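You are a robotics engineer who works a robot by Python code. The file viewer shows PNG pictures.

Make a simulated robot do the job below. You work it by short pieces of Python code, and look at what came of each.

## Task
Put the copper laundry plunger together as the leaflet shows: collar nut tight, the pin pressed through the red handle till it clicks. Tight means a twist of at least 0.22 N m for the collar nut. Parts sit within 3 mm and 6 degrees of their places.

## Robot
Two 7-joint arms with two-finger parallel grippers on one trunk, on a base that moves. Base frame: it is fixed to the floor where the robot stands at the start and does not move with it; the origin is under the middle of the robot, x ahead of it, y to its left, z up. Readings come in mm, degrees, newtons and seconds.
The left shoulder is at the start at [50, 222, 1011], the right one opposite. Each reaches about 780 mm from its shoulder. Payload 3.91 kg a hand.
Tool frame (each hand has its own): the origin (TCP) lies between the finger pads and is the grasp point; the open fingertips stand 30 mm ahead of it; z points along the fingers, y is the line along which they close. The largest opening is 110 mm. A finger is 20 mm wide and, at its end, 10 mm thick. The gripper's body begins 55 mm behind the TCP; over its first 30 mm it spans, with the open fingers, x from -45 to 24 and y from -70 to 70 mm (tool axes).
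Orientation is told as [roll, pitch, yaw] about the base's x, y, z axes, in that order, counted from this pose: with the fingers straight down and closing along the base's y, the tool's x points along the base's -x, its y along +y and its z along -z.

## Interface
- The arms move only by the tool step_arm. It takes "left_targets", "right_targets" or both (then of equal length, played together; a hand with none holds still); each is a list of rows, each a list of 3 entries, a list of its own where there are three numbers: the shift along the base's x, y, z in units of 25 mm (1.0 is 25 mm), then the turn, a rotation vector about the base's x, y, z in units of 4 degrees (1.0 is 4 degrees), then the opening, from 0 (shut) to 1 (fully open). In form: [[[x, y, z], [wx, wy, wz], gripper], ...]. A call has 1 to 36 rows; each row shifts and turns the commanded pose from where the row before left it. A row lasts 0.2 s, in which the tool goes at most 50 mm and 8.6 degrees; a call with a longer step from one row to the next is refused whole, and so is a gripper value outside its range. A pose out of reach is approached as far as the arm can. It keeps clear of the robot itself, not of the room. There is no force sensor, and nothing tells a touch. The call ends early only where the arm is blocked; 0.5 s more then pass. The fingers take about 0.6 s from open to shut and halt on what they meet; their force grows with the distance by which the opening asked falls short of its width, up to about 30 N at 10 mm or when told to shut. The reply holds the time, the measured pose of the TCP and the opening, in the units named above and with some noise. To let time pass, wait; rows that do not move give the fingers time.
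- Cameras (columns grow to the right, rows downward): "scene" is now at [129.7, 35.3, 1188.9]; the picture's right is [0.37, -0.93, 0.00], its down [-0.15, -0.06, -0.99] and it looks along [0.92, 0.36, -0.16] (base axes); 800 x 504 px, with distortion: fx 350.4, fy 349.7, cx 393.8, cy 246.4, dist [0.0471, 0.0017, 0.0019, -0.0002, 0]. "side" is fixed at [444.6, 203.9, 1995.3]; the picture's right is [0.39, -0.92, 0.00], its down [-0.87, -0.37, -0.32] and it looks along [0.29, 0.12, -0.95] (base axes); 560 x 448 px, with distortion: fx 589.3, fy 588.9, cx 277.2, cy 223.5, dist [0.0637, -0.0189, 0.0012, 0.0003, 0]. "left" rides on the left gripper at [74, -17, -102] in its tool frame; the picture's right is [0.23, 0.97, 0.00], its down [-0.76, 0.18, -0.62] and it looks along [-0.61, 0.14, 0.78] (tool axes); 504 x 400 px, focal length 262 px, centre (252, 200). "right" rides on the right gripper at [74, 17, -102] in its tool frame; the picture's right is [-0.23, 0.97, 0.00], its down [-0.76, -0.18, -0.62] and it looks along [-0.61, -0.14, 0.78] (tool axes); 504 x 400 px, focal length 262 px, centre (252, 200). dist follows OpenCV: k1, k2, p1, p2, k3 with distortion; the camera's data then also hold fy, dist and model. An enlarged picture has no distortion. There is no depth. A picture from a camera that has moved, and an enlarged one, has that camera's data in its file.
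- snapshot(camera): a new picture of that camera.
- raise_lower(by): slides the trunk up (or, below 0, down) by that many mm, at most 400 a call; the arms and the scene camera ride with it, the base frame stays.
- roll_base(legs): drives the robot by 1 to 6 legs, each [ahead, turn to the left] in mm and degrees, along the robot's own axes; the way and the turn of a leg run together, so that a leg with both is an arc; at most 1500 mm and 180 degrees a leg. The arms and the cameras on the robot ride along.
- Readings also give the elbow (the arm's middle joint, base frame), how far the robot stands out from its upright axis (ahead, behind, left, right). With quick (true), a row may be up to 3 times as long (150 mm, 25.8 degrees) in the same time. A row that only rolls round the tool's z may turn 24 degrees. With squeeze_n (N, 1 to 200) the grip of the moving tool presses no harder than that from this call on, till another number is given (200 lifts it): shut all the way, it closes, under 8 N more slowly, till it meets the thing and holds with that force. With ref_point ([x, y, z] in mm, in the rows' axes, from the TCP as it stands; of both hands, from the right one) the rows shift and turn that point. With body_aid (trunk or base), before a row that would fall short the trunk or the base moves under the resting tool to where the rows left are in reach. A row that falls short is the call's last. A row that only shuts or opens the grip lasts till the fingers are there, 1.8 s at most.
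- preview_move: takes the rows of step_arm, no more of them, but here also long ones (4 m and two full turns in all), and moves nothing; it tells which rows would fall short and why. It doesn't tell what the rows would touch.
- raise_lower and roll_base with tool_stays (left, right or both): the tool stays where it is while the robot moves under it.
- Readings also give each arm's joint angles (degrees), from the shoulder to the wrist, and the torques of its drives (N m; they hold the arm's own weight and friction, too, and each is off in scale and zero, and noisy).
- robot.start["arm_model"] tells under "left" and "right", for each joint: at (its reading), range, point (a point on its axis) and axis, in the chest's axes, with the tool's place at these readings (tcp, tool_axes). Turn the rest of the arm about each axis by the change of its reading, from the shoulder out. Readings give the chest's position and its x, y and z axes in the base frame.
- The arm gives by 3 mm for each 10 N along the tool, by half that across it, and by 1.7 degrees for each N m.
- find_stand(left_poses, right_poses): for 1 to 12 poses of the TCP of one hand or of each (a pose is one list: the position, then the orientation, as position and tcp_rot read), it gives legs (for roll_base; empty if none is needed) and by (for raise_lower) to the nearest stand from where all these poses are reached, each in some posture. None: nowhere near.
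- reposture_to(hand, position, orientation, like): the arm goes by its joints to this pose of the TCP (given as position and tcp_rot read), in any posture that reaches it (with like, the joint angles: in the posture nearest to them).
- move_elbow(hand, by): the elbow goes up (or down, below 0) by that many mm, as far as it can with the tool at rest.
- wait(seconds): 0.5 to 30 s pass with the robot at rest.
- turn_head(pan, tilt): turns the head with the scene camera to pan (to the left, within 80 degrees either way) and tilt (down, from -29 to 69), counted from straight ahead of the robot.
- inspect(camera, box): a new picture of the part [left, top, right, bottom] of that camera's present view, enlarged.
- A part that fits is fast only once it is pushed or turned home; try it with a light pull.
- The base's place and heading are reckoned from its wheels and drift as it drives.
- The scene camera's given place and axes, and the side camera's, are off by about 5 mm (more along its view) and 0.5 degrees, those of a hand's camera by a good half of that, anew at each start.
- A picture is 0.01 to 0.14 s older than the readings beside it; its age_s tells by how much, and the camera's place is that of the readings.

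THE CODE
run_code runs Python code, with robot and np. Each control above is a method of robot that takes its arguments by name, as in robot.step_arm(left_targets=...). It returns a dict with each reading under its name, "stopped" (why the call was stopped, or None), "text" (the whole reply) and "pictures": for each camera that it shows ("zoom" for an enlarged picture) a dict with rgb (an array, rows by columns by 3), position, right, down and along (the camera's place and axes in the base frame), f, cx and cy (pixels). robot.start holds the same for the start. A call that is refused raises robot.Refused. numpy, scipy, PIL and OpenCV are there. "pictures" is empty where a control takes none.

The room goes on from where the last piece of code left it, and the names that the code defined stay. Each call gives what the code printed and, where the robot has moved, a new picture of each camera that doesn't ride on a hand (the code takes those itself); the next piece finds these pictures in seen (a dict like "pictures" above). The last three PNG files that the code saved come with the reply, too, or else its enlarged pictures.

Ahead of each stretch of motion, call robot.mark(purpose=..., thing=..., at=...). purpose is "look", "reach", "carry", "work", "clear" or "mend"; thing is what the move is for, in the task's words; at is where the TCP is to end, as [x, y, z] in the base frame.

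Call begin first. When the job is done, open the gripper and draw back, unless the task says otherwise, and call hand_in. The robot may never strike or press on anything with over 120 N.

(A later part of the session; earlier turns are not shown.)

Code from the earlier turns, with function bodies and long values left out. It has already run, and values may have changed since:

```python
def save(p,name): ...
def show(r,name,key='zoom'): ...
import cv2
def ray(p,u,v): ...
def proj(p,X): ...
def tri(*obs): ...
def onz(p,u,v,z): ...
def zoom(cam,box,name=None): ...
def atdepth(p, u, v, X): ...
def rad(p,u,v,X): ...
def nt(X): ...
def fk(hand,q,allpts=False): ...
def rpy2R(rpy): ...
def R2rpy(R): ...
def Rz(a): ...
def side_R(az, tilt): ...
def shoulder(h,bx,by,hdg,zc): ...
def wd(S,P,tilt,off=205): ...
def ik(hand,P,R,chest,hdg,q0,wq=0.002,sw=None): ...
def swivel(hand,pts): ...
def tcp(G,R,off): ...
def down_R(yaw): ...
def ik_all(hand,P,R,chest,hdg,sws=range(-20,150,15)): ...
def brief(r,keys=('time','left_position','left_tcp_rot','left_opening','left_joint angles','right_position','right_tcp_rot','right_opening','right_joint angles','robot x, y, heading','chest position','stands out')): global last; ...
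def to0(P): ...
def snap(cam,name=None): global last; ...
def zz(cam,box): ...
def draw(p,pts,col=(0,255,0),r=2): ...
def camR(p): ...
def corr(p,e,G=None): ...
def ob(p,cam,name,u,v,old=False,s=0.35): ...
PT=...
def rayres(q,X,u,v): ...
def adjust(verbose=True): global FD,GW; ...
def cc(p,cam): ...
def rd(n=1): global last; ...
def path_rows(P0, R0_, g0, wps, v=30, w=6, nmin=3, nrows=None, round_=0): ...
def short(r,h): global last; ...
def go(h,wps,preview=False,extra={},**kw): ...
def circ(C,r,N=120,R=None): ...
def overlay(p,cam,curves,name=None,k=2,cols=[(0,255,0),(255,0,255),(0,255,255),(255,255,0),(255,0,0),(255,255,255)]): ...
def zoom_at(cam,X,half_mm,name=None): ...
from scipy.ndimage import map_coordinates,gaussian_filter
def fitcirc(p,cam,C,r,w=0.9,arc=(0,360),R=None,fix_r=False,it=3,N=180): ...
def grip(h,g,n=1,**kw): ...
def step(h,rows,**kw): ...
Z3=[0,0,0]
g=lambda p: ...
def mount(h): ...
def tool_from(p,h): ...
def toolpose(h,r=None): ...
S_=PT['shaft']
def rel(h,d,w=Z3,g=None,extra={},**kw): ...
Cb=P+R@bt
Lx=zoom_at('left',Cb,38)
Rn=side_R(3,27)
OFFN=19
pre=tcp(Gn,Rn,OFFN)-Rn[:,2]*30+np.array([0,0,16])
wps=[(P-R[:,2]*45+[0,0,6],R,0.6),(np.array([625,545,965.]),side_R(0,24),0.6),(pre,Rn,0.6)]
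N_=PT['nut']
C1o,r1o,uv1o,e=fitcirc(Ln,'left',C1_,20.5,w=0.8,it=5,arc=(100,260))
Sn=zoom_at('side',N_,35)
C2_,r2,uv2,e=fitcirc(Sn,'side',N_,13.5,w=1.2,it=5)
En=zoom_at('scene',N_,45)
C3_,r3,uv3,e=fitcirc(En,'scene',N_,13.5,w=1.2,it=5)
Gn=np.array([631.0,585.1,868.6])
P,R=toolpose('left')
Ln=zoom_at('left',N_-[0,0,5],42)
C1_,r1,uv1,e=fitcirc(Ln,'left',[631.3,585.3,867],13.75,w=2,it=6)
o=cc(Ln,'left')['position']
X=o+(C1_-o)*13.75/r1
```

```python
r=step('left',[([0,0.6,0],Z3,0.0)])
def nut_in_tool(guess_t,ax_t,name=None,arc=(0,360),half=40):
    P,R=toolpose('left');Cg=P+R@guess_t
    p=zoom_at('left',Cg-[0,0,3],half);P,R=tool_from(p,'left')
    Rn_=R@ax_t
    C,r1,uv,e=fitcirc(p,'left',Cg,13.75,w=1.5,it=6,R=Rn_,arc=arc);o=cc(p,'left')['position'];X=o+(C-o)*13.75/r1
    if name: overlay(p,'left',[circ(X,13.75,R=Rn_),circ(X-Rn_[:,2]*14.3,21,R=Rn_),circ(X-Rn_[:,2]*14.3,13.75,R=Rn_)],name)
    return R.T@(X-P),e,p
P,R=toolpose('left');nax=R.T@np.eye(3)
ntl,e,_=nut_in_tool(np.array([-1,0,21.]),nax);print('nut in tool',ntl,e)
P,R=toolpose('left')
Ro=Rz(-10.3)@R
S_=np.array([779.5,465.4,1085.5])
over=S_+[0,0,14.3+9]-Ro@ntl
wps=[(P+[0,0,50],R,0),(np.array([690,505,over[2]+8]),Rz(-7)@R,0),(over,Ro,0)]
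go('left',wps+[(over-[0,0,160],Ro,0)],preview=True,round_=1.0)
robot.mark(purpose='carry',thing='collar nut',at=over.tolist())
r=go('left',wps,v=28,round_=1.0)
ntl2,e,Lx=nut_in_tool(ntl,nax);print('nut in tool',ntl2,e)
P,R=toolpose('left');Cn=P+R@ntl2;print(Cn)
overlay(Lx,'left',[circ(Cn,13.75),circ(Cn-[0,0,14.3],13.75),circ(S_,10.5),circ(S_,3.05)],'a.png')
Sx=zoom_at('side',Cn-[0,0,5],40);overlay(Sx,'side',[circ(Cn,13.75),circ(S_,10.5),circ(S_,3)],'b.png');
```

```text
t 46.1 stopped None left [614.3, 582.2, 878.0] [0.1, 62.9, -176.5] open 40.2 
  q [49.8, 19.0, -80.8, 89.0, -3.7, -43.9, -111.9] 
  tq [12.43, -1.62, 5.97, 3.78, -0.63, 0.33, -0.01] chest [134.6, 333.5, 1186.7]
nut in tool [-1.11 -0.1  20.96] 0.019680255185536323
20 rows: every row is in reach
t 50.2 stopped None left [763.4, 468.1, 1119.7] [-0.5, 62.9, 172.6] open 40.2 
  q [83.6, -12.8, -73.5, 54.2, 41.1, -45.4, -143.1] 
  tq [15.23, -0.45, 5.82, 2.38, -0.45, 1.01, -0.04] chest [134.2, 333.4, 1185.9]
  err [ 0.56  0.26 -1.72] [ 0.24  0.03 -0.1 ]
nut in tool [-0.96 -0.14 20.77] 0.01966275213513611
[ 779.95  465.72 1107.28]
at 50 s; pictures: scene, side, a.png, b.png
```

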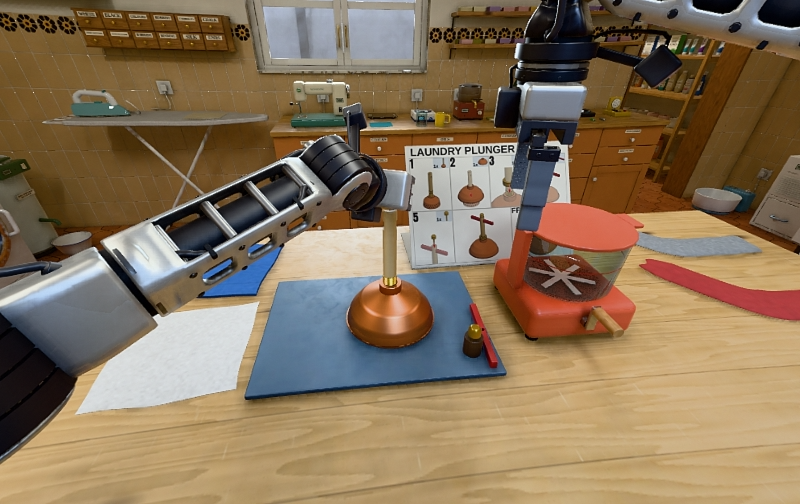

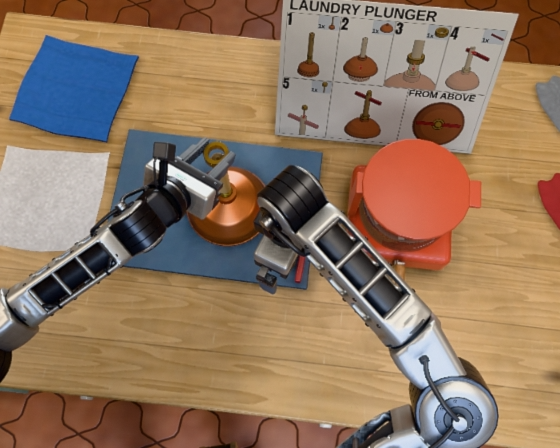

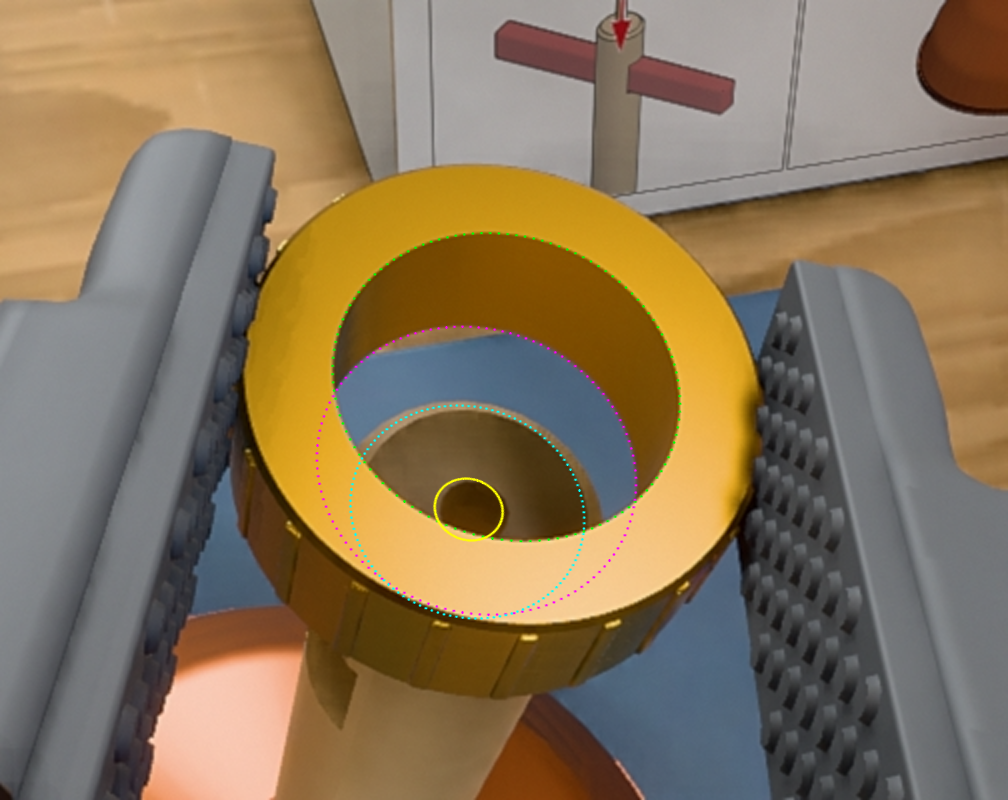

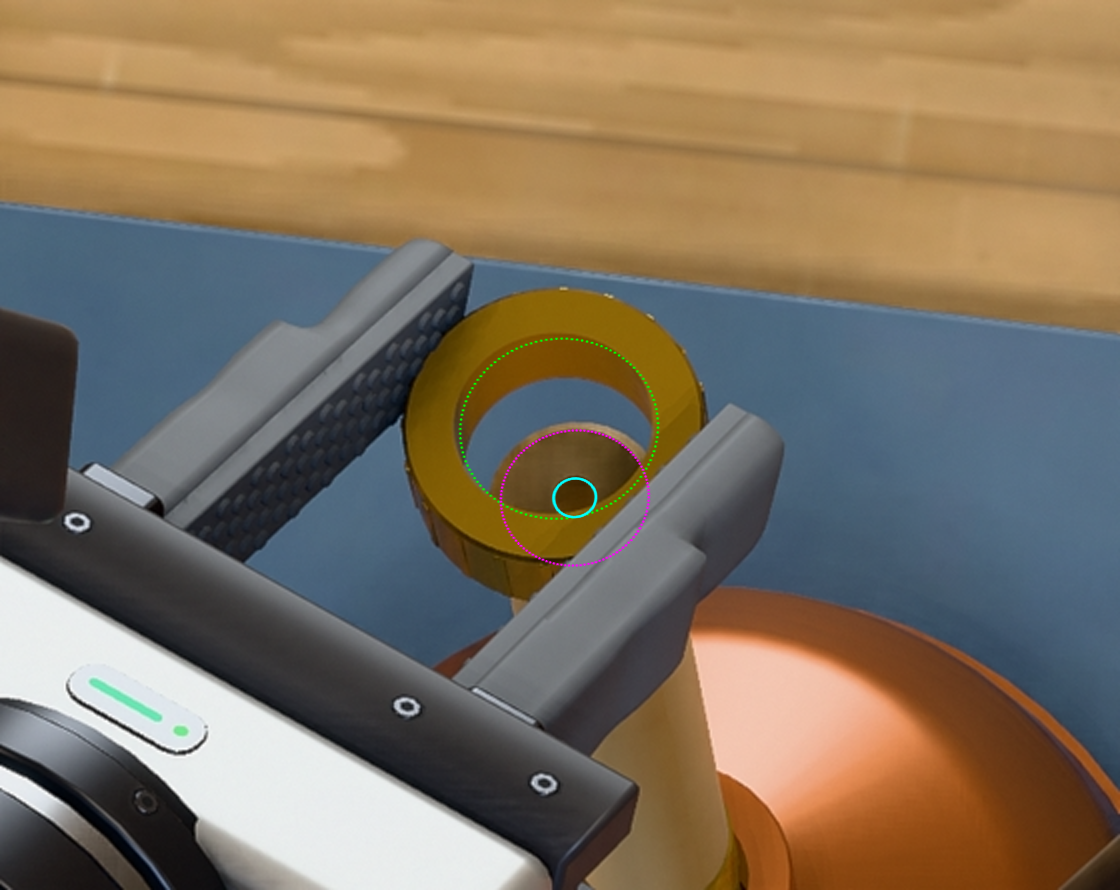

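```python
robot.mark(purpose='carry',thing='collar nut',at=(P+[-0.6,-1.2,-134]).tolist())
dz=[1,4,5,6,8,12,16,18,18,16,13,9,5,3]
print(sum(dz))
rows=[([0,0,-d],Z3,0) for d in dz];rows[0]=([-0.6,-1.0,-1],Z3,0);rows[7]=([0,-0.3,-18],Z3,0)
r=step('left',rows)
ntl2,e,Lx=nut_in_tool(ntl,nax,arc=(100,260));print('nut in tool',ntl2,e)
P,R=toolpose('left');Cn=P+R@ntl;print(Cn)
overlay(Lx,'left',[circ(Cn,13.75),circ(Cn-[0,0,14.3],21),circ([S_[0],S_[1],Cn[2]],12.3)],'a.png')
Sx=zoom_at('side',Cn+[0,0,40],60);overlay(Sx,'side',[circ(Cn,13.75),circ(S_,10.5),circ(S_,3)],'b.png');
print('side shaft',fitcirc(Sx,'side',S_,3.1,w=1.8,it=5))
print('side nut',fitcirc(Sx,'side',Cn,20.5,w=1.5,it=5,arc=(130,230),fix_r=True))
Ex=zoom_at('scene',Cn,70,'c.png')
```

```text
134
t 53.4 stopped None left [762.6, 466.6, 987.0] [-0.5, 62.9, 172.6] open 40.2 
  q [70.1, -13.8, -80.1, 48.9, 27.1, -33.2, -135.5] 
  tq [14.77, -3.27, 5.12, 2.58, -0.42, 0.93, -0.03] chest [134.1, 333.4, 1185.9]
nut in tool [-1.19 -0.1  21.07] 0.020074643281381567
[778.1  464.5  974.77]
side shaft (array([ 779.43,  465.34, 1085.5 ]), np.float64(3.046382223845419), array([257.38, 118.25]), 0.04076335556053846)
side nut (array([778.71, 464.8 , 974.77]), 20.5, array([291.75, 268.94]), 0.0676434598467795)
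at 53 s; pictures: scene, side, a.png, b.png, c.png
```

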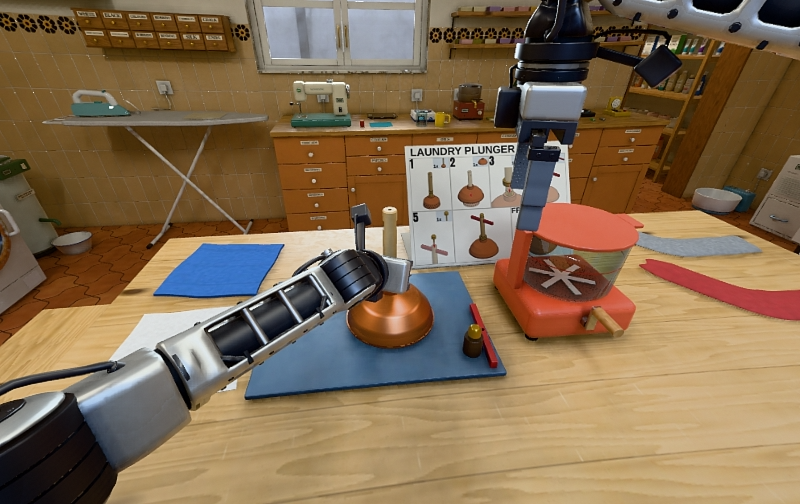

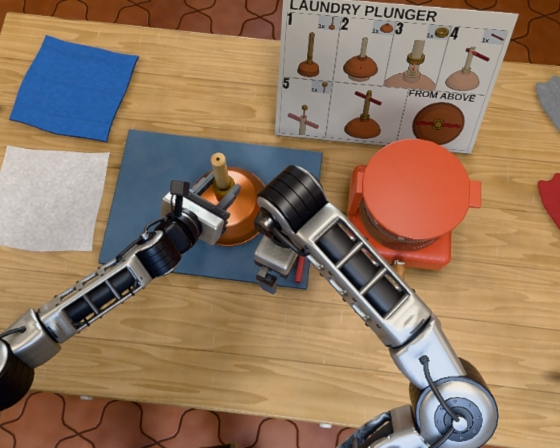

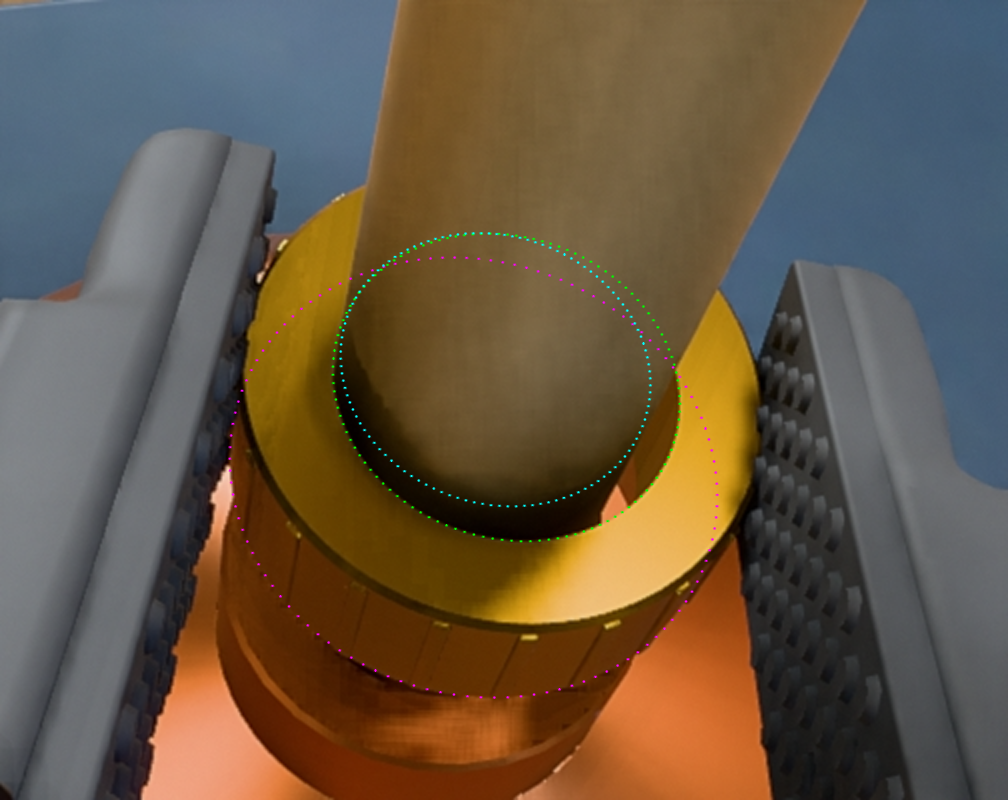

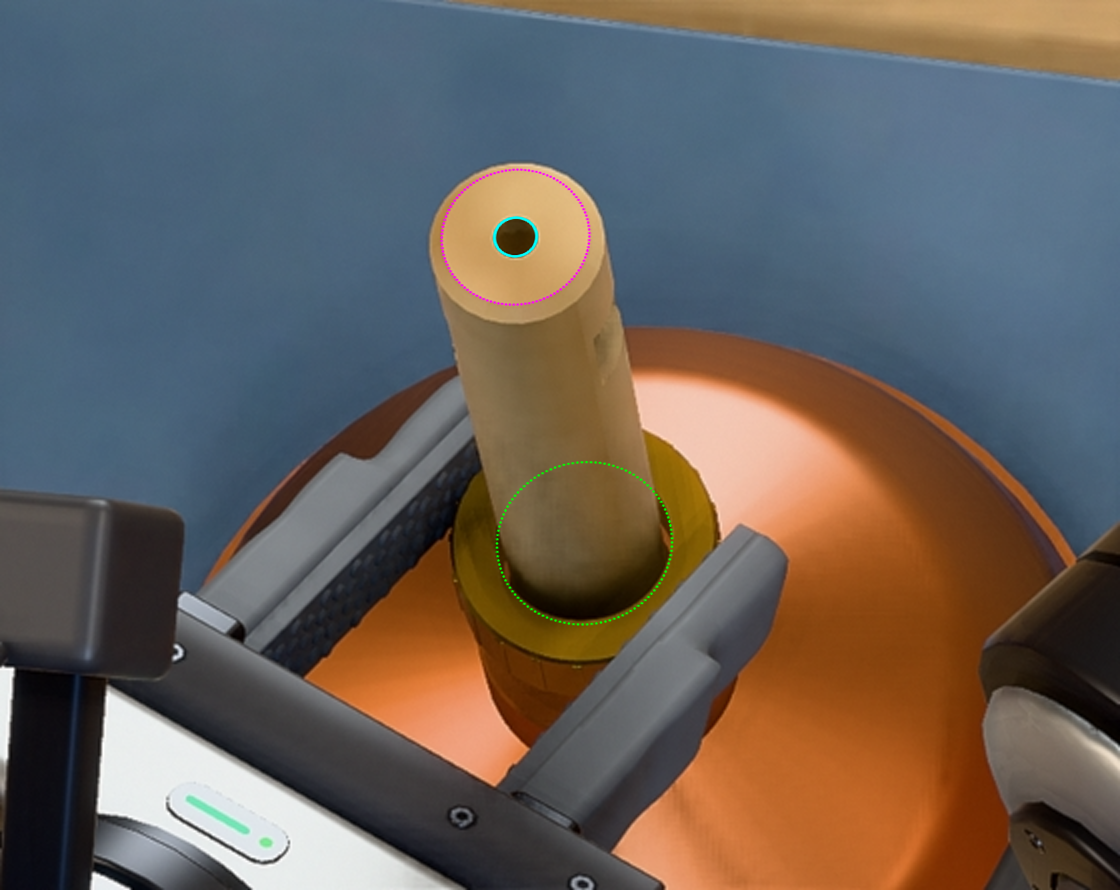

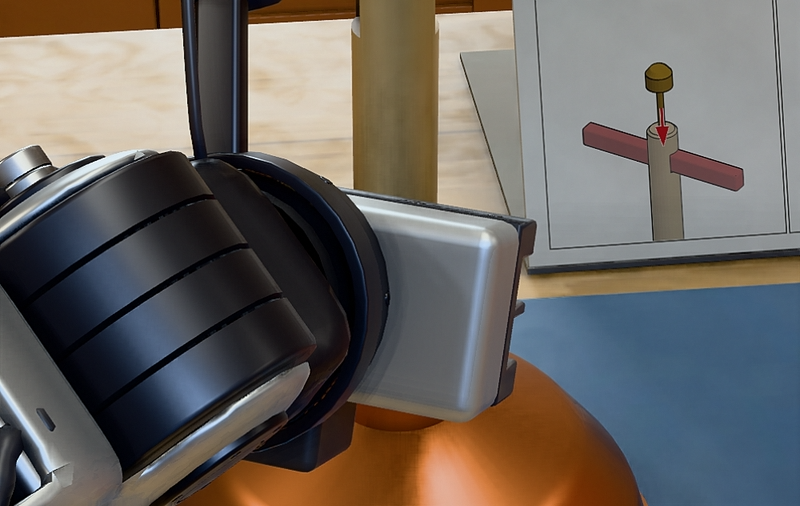

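```python
TH=np.array([779.4,465.4,950.])
Rg0=zoom_at('right',TH,45);overlay(Rg0,'right',[circ([779.4,465.4,939],20.5),circ([779.4,465.4,954.5],13),circ(Cn-[0,0,14.3],21)],'a.png')
Eg0=zoom('scene',[345,240,425,310])
robot.mark(purpose='carry',thing='collar nut',at=(P+[0.8,0.6,-8.5]).tolist())
r=step('left',[([0.8,0.6,-2],Z3,0),([0,0,-3],Z3,0),([0,0,-2],Z3,0),([0,0,-1.5],Z3,0)])
def gray(p): return cv2.cvtColor(np.asarray(p['rgb']).astype(np.uint8),cv2.COLOR_RGB2GRAY).astype(np.float32)
def track(p0,p1,box):
    a=gray(p0)[box[1]:box[3],box[0]:box[2]];m=cv2.matchTemplate(gray(p1),a,cv2.TM_CCOEFF_NORMED);_,mx,_,(x,y)=cv2.minMaxLoc(m)
    def sub(a,b,c): return 0.5*(a-c)/(a-2*b+c)
    try: dx=sub(*m[y,x-1:x+2]);dy=sub(*m[y-1:y+2,x])
    except Exception: dx=dy=0
    return np.array([x+dx-box[0],y+dy-box[1]]),round(mx,2)
Eg1=zoom('scene',[345,240,425,310],'c.png')
Rg1=zoom_at('right',TH,45);P,R=toolpose('left');Cn=P+R@ntl;print(Cn)
overlay(Rg1,'right',[circ([779.4,465.4,939],20.5),circ([779.4,465.4,954.5],13),circ(Cn-[0,0,14.3],21)],'b.png')
print(track(Eg0,Eg1,[480,200,620,330]),Eg1['f'],Eg1['position']-Eg0['position'])
```

```text
t 54.6 stopped None left [763.8, 466.0, 977.6] [-0.5, 62.9, 172.6] open 40.2 
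  q [69.3, -14.3, -80.5, 47.3, 26.4, -31.8, -135.3] 
  tq [14.99, -2.25, 4.99, 3.14, -0.34, 0.84, -0.06] chest [134.2, 333.3, 1185.9]
[780.27 465.   966.02]
(array([-3.1 , 35.98], dtype=float32), 0.75) 2532.8 [0. 0. 0.]
at 55 s; pictures: scene, side, a.png, c.png, b.png
```

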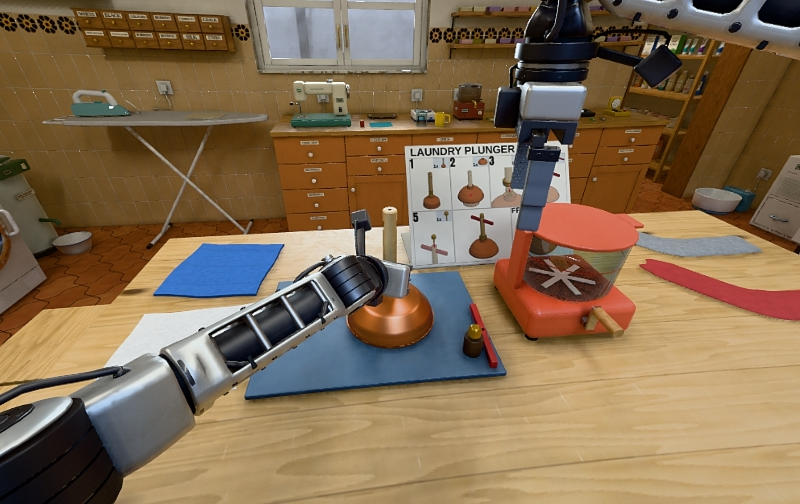

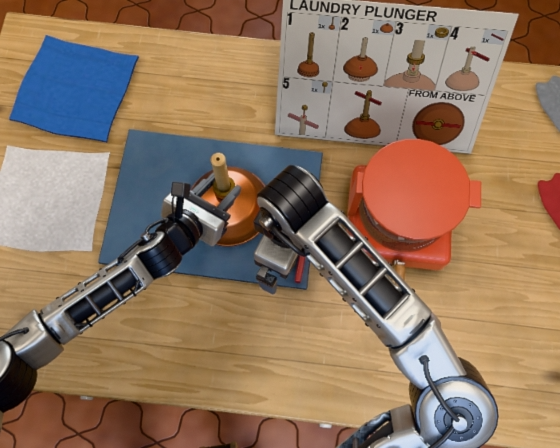

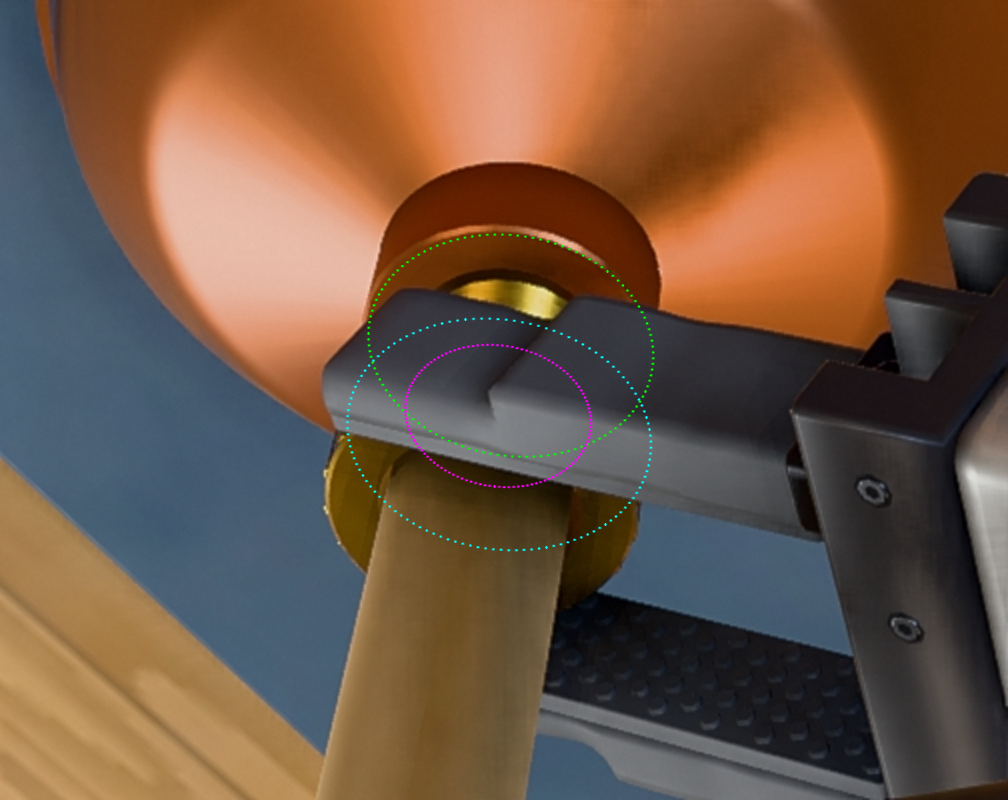

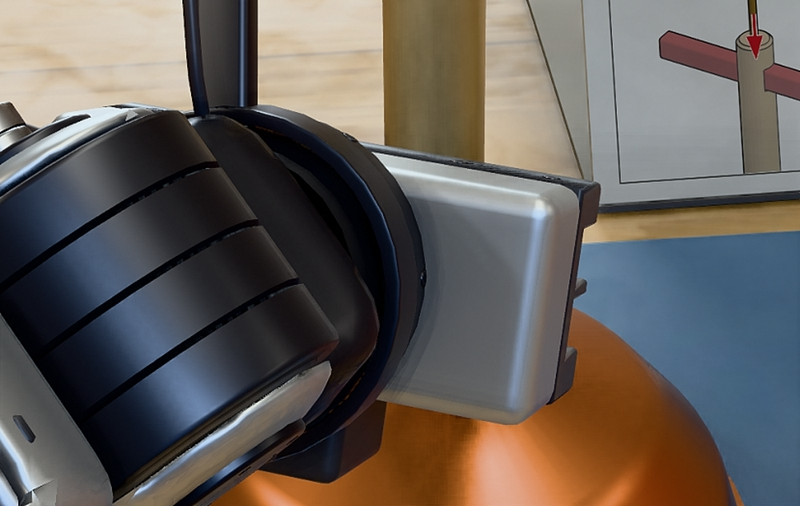

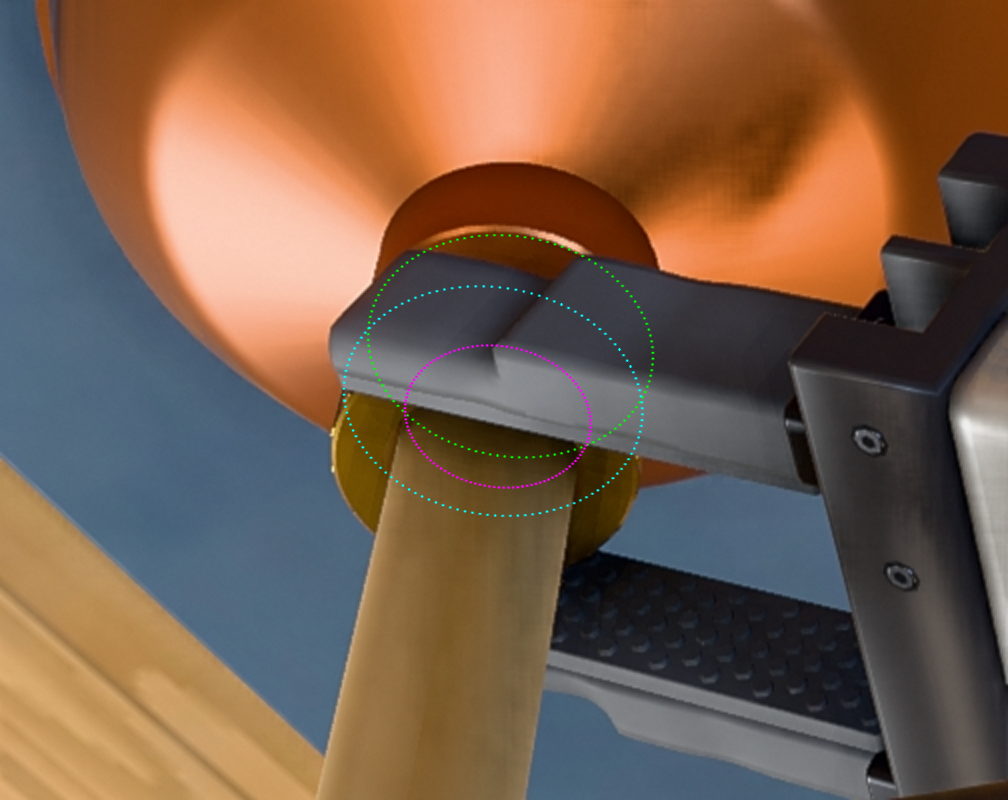

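```python
robot.mark(purpose='carry',thing='collar nut',at=(P+[0,0,-8]).tolist())
prevE=Eg1;tot=0;K=9.0/36
for i in range(4):
    r=step('left',[([0,0,-1.5],Z3,0),([0,0,-1.5],Z3,0)]);tot+=3
    e_=zoom('scene',[345,240,425,310]);d,mx=track(Eg1,e_,[480,220,620,350]);d1,_=track(prevE,e_,[480,220+int(tot*3),620,350+int(tot*3)]);prevE=e_
    print('cmd',tot,'moved',d[1]*K,'this step',d1[1]*K,mx)
    if d1[1]*K<2.2: break
ntl2,e,Lx=nut_in_tool(ntl,nax,name='a.png',arc=(100,260));print('nut in tool',ntl2,e)
P,R=toolpose('left');Cn=P+R@ntl;print(Cn)
Rg1=zoom_at('right',TH,45,'b.png')
```

```text
t 55.5 stopped None left [762.4, 466.8, 974.1] [-0.5, 62.9, 172.6] open 40.2 
  q [69.0, -14.4, -80.6, 46.8, 26.2, -31.4, -135.3] 
  tq [14.94, -3.41, 4.93, 2.56, -0.38, 0.88, -0.04] chest [134.2, 333.4, 1185.9]
cmd 3 moved 2.7941208 this step 2.7121544 0.93
t 56.2 stopped None left [763.3, 467.4, 971.1] [-0.2, 62.8, 172.9] open 40.2 
  q [68.7, -14.7, -80.6, 46.2, 26.0, -30.9, -135.2] 
  tq [14.74, -3.4, 4.52, 2.51, -0.42, 0.94, -0.09] chest [134.1, 333.4, 1185.9]
cmd 6 moved 5.7184715 this step 2.8226662 0.9
t 56.8 stopped None left [763.3, 467.4, 971.1] [-0.2, 62.9, 172.9] open 40.2 
  q [68.7, -14.9, -80.7, 45.8, 26.1, -30.6, -135.3] 
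  tq [11.68, -2.89, 3.39, 1.81, -0.27, 0.47, -0.05] chest [132.8, 332.2, 1184.8]
cmd 9 moved 6.088913 this step 0.3926239 0.9
nut in tool [-1.01 -0.16 20.8 ] 0.023652356952716502
[781.06 466.14 959.44]
at 57 s; pictures: scene, side, a.png, b.png
```

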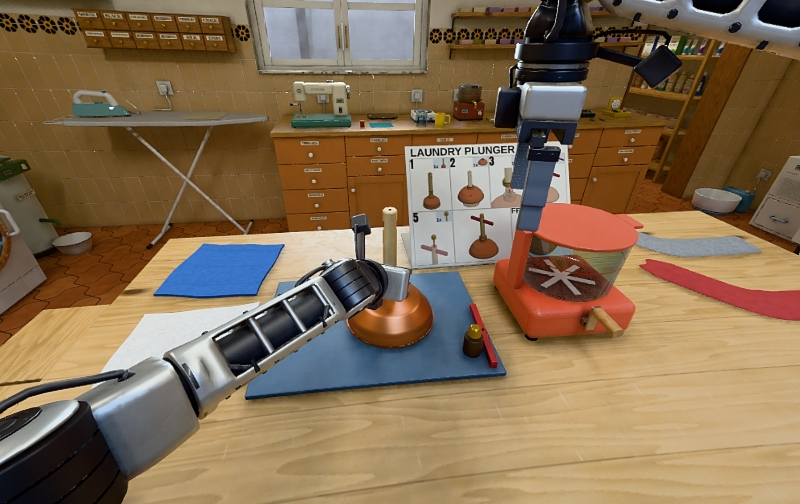

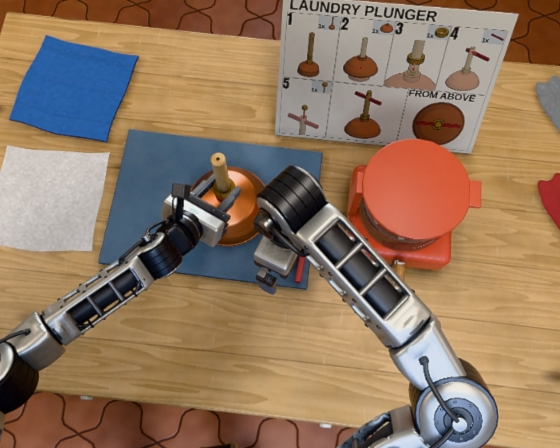

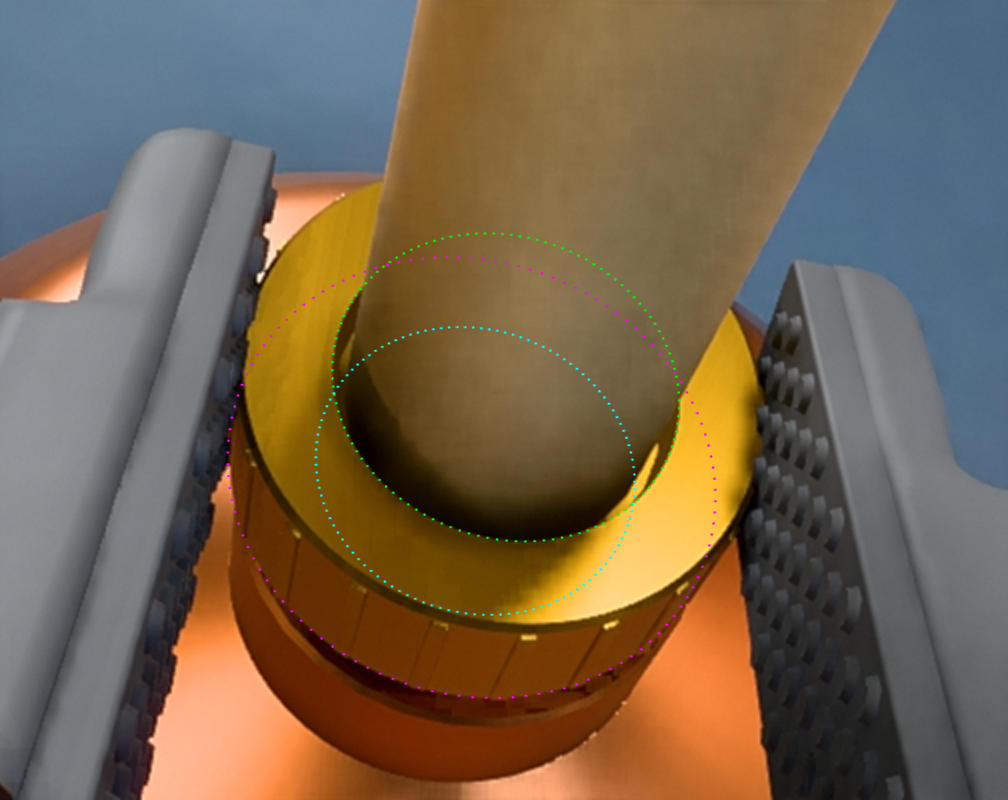

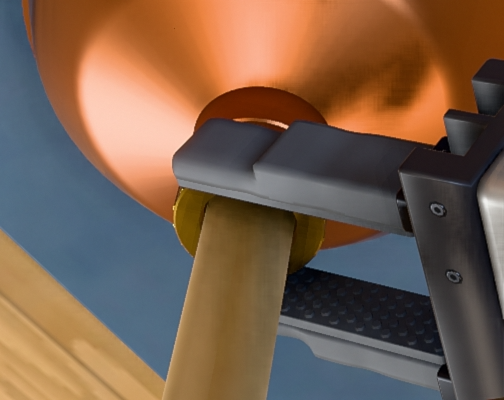

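```python
P,R=toolpose('right');print(P,R2rpy(R),last['right_joint angles'])
Rs=down_R(66)
above=np.array([S_[0],S_[1],1132.]);at_=np.array([S_[0],S_[1],1088.])
wps=[(np.array([735,400,1165.]),down_R(73),0.6),(above,Rs,0.45)]
rows=path_rows(P,R,1.0,wps+[(at_,Rs,0.45)],round_=1)
print(len(rows),robot.preview_move(right_targets=rows)['text'])
print(robot.preview_move(right_targets=rows+[[[0,0,0],[0,0,5.0],0.45]]*16)['text'])
print(robot.preview_move(right_targets=rows+[[[0,0,0],[0,0,-1.0],0.45]]*10)['text'])
chest=np.array([134,333.4,1186.]);HD=31.6
for sw in (70,90,110): print(ik('right',at_,Rs,chest,HD,[100,15,-90,30,-90,100,160],sw=sw))
```

```text
[ 657.02  286.27 1191.04] [-0.16  0.01 86.74] [132.2, 57.4, -109.7, 94.1, -66.9, 104.8, 160.9]
12 every row is in reach
every row is in reach
right hand would fall short: row 18, 19, 20, 21 (row 18: joint 3, 7 at its end (1 is at the shoulder); short by 2.0 mm and 4.0 degrees; another posture of the arm reaches the last pose; with body_aid the robot looks for a place from which the rows are in reach)
(array([  94.09,   14.04,  -69.28,   29.67, -107.18,  104.04,  159.82]), np.float64(2.5727510310443346e-05))
(array([ 99.18,  14.95, -89.93,  29.66, -87.71,  98.9 , 160.51]), np.float64(3.496397488513375e-06))
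(array([ 104.28,   14.05, -110.58,   29.66,  -68.5 ,   93.83,  159.43]), np.float64(3.6534775118998615e-05))
at 57 s; pictures: scene, side
```

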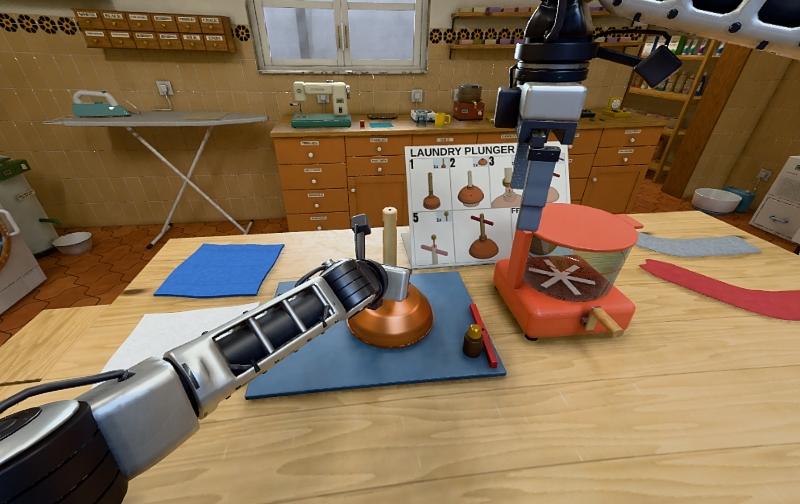

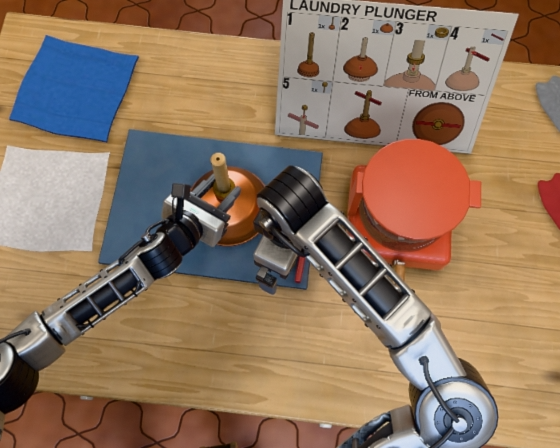

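```python
robot.mark(purpose='reach',thing='plunger shaft',at=above.tolist())
r=go('right',wps,round_=1,v=28);short(r,'left')
def shaft_in_tool(h,name=None,guess=None,half=35):
    guess=S_ if guess is None else guess
    p=zoom_at(h,guess,half);P,R=tool_from(p,h)
    C,r1,uv,e=fitcirc(p,h,guess,3.05,w=2.4,it=6)
    C2,r2,uv2,e2=fitcirc(p,h,C,10.55,w=0.7,it=4)
    o=cc(p,h)['position'];X=o+(C2-o)*10.55/r2
    if name: overlay(p,h,[circ(C,r1),circ(C2,r2),circ(X-[0,0,1.8],12.3)],name)
    print('hole',C,r1,e,'top',C2,r2,e2,'scaled',X,'in tool',R.T@(C2-P),R.T@(X-P))
    return p,C2,r2,uv2
Rx,C2,r2,uv2=shaft_in_tool('right','a.png')
Ex=zoom_at('scene',S_+[0,0,10],70);P,R=toolpose('right')
overlay(Ex,'scene',[circ(S_,10.55),[P+R@np.array([x,y,30]) for x in np.linspace(-10,10,9) for y in (-25.4,25.4)]],'b.png',k=1)
print('scene top',fitcirc(Ex,'scene',S_,10.55,w=1.2,it=5))
```

```text
t 60.2 stopped None right [779.3, 463.0, 1131.7] [0.1, 0.1, 65.9] open 50.0 
  q [106.7, 9.5, -110.4, 19.1, -68.0, 100.0, 154.5] 
  tq [15.29, -0.03, 1.7, -1.57, -0.04, 0.04, 0.03] chest [133.0, 332.4, 1184.7]
  err [-0.   -0.45  0.31] [ 0.15  0.19 -0.02]
t 60.2 stopped None left [763.4, 467.4, 971.0] [0.0, 62.9, 173.0] open 40.2 
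  q [68.6, -14.8, -80.6, 45.8, 26.0, -30.5, -135.2] 
  tq [12.18, -3.0, 3.21, 1.71, -0.25, 0.14, -0.09] chest [133.0, 332.4, 1184.7]
hole [ 781.3   466.36 1085.5 ] 3.1390254145687133 0.02016668684084583 top [ 781.29  466.36 1085.5 ] 10.545083881208365 0.020268894548822303 scaled [ 781.31  466.39 1085.43] in tool [-1.97 -1.26 46.81] [-2.   -1.27 46.88]
scene top (array([ 780.37,  465.6 , 1085.5 ]), np.float64(10.497875330239305), array([398.87, 285.13]), 0.0874401090446315)
at 60 s; pictures: scene, side, a.png, b.png
```

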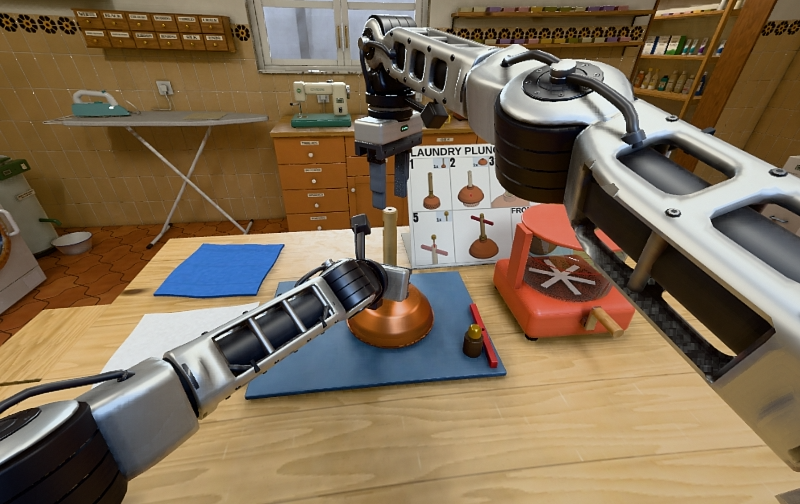

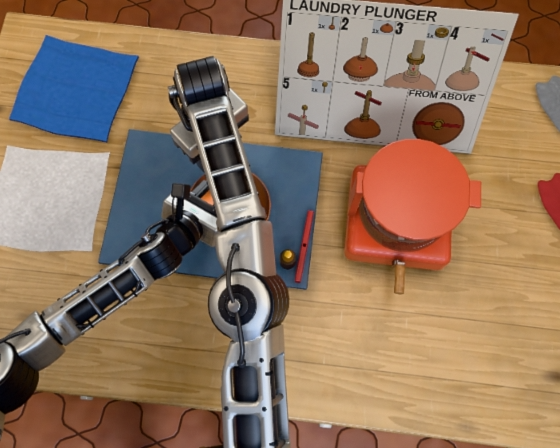

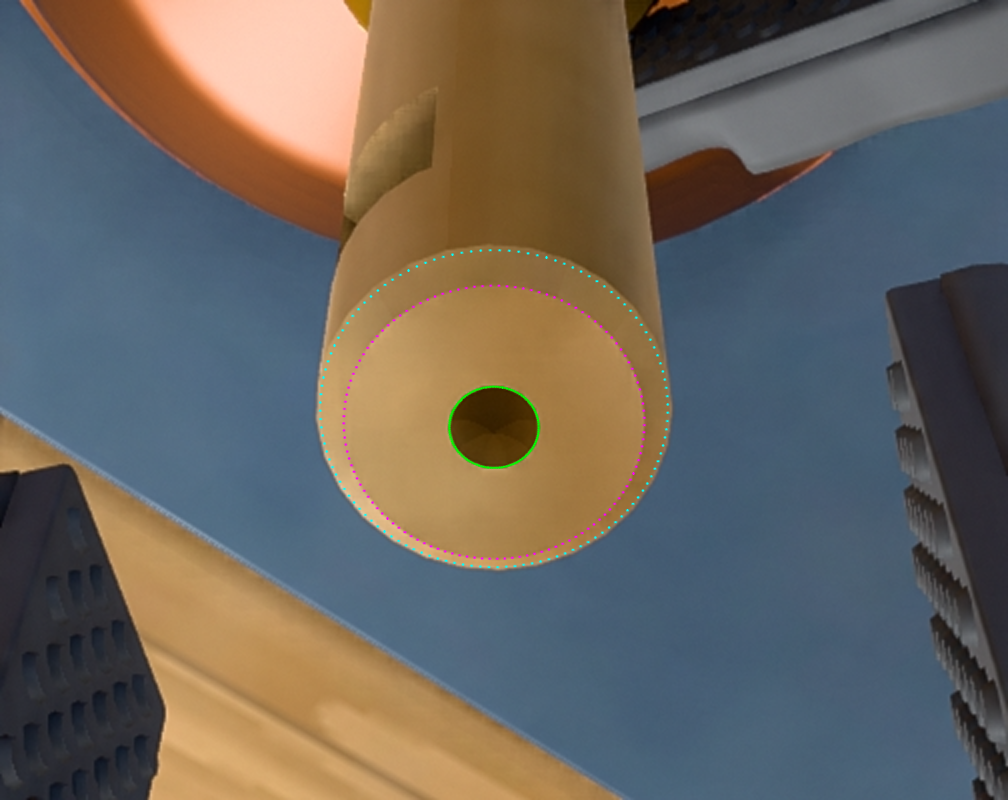

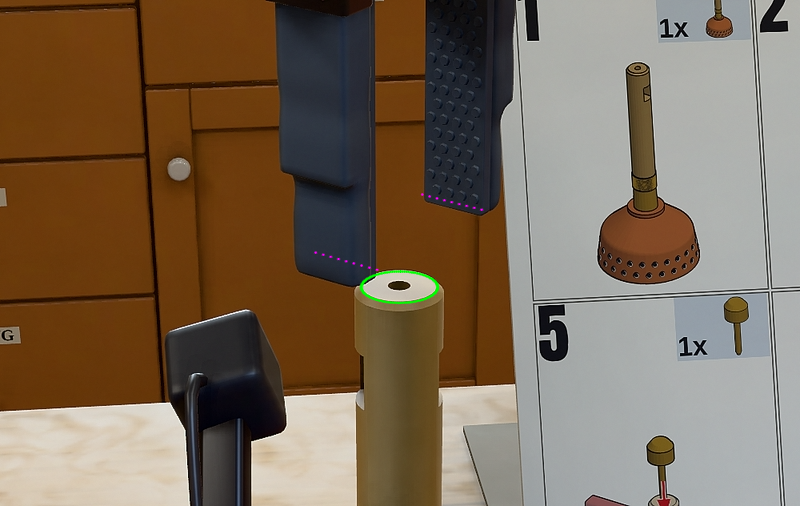

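```python
P,R=toolpose('right')
robot.mark(purpose='reach',thing='plunger shaft',at=(P+[1.6,1.4,-44]).tolist())
r=rel('right',[1.6,1.4,-44],g=0.33,v=14);short(r,'left')
Rx,C2,r2,uv2=shaft_in_tool('right','a.png',guess=np.array([780.5,465.7,1085.5]))
Ex=zoom_at('scene',S_+[0,0,-5],60);P,R=toolpose('right')
overlay(Ex,'scene',[circ([780.4,465.6,1085.5],10.55),[P+R@np.array([x,y,30]) for x in np.linspace(-10,10,9) for y in (-18.7,18.7)]],'b.png',k=1);
```

```text
t 61.8 stopped None right [782.6, 465.4, 1086.7] [-0.1, 0.0, 65.9] open 36.5 
  q [103.7, 13.1, -110.5, 27.1, -68.7, 94.2, 158.3] 
  tq [16.18, 0.3, 2.45, -1.39, -0.02, -0.02, 0.03] chest [133.0, 332.2, 1184.7]
  err [ 0.79  1.98 -0.28] [-0.18 -0.27 -0.11]
t 61.8 stopped None left [763.5, 467.3, 971.0] [0.1, 62.9, 173.0] open 40.2 
  q [68.6, -14.8, -80.6, 45.8, 26.0, -30.5, -135.2] 
  tq [11.93, -2.52, 3.24, 2.05, -0.08, 0.43, -0.17] chest [133.0, 332.2, 1184.7]
hole [ 781.19  467.7  1085.5 ] 3.1522159460993318 0.02104564579300683 top [ 781.18  467.72 1085.5 ] 10.574940391019773 0.02524094713158994 scaled [ 781.08  467.58 1085.75] in tool [0.85 0.4  2.53] [1.02 0.44 2.28]
at 62 s; pictures: scene, side, a.png, b.png
```

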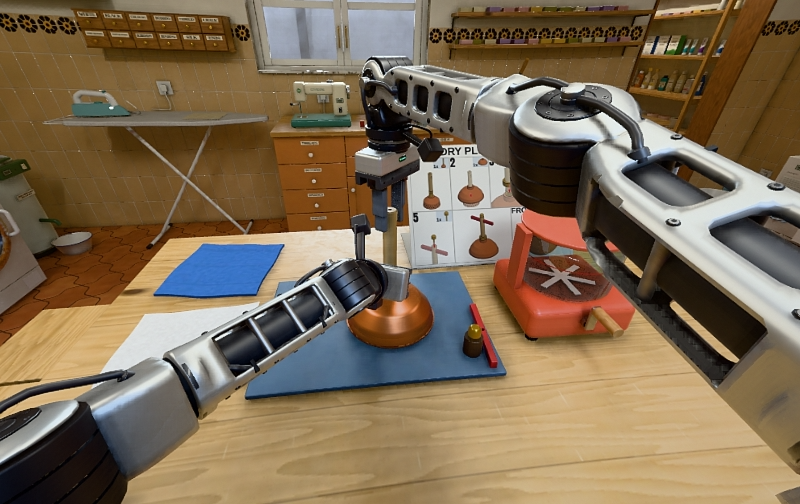

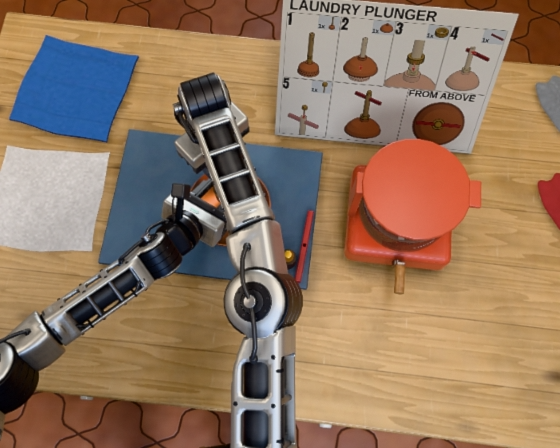

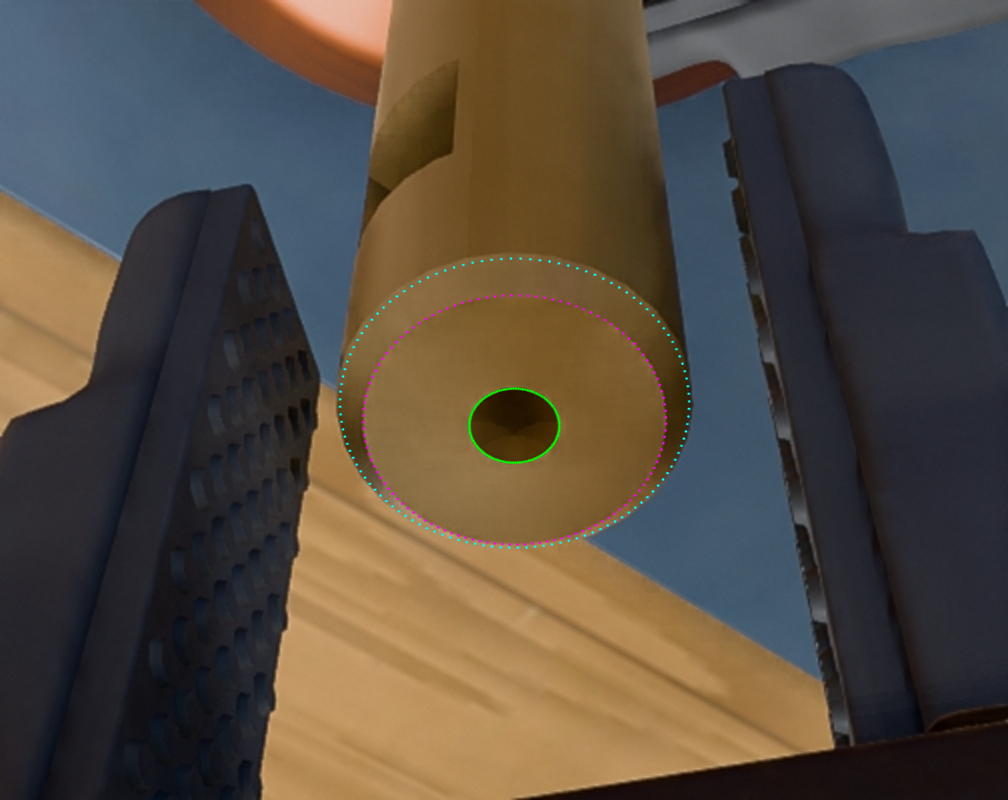

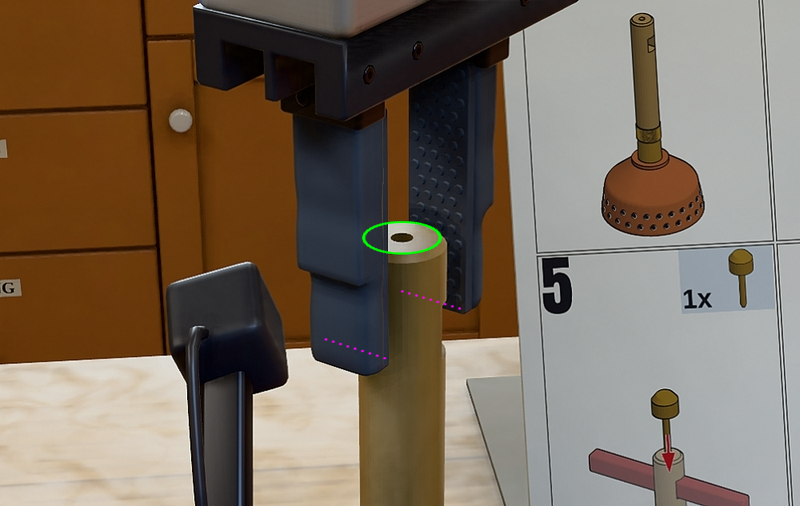

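```python
P,R=toolpose('right');d=R@np.array([0.7,0.4,0])
robot.mark(purpose='work',thing='collar nut (held; the shaft is turned into it)',at=P.tolist())
r=step('right',[(d,Z3,0.3),(Z3,Z3,0.0)],squeeze_n=22);short(r,'left')
def gap(name=None,g0=6):
    # bell neck's top edge seen under the nut, in the left camera: distance below the nut's bottom
    P,R=toolpose('left');Cn=P+R@ntl;p=zoom_at('left',Cn-[0,0,12],38);P,R=tool_from(p,'left');Rn_=R@nax
    C,r1,uv,e=fitcirc(p,'left',P+R@ntl,13.75,w=1.0,it=4,R=Rn_,arc=(100,260),fix_r=True)
    best=None
    im=gaussian_filter(np.asarray(p['rgb']).astype(float),(1,1,0));q=cc(p,'left');zs=np.arange(26,42,0.05)
    a=np.radians(np.linspace(150,205,40));ring=np.stack([np.cos(a),np.sin(a),0*a],1)@Rn_.T*20.6
    uv=proj(q,C+ring[None]-Rn_[:,2]*zs[:,None,None]);val=np.stack([map_coordinates(im[...,c],[uv[...,1],uv[...,0]],order=1,mode='nearest') for c in range(3)],-1).mean(1)
    gr=np.linalg.norm(np.gradient(val,axis=0),axis=1);z=zs[gr.argmax()]
    if name: overlay(p,'left',[circ(C,13.75,R=Rn_),circ(C-Rn_[:,2]*14.3,21,R=Rn_),circ(C-Rn_[:,2]*z,20.6,R=Rn_)],name)
    return round(z-14.3-16,2),R.T@(C-P)
print('gap',gap('a.png'))
dw=[6,12,16,18,18,16,12,8,4];print(sum(dw))
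r=step('right',[([0,0,0.5 if i<4 else 0],[0,0,w],0.0) for i,w in enumerate(dw)]);short(r,'left')
print('gap',gap('b.png'))
Rx=zoom('right',[170,100,340,235],'c.png')
```

```text
t 63.0 stopped None right [780.7, 465.9, 1087.7] [-0.1, 0.0, 65.9] open 25.1 
  q [103.8, 13.2, -110.5, 27.5, -68.7, 94.2, 158.5] 
  tq [16.75, 0.11, 2.61, -1.67, -0.14, -0.29, 0.03] chest [133.0, 332.1, 1184.7]
t 63.0 stopped None left [763.5, 467.3, 971.0] [0.1, 62.9, 173.1] open 40.2 
  q [68.6, -14.8, -80.6, 45.8, 26.0, -30.4, -135.2] 
  tq [11.86, -2.43, 3.23, 2.34, -0.17, 0.31, -0.13] chest [133.0, 332.1, 1184.7]
gap (np.float64(6.35), array([-1.11, -0.11, 20.94]))
110
t 65.2 stopped None right [781.4, 466.0, 1089.0] [0.3, 0.0, 175.8] open 24.9 
  q [102.7, 13.8, -104.9, 27.9, -74.1, 95.7, 49.2] 
  tq [18.28, -0.01, 2.78, -1.55, -0.32, -0.76, -0.12] chest [135.0, 333.4, 1184.6]
t 65.2 stopped None left [765.7, 468.1, 970.2] [0.1, 63.1, 173.1] open 40.2 
  q [68.6, -15.2, -80.6, 45.0, 25.8, -29.9, -135.1] 
  tq [11.25, -3.06, 3.0, 3.3, 0.16, 0.07, -0.22] chest [135.0, 333.4, 1184.6]
gap (np.float64(5.55), array([-1.1 , -0.1 , 20.97]))
at 65 s; pictures: scene, side, a.png, b.png, c.png
```

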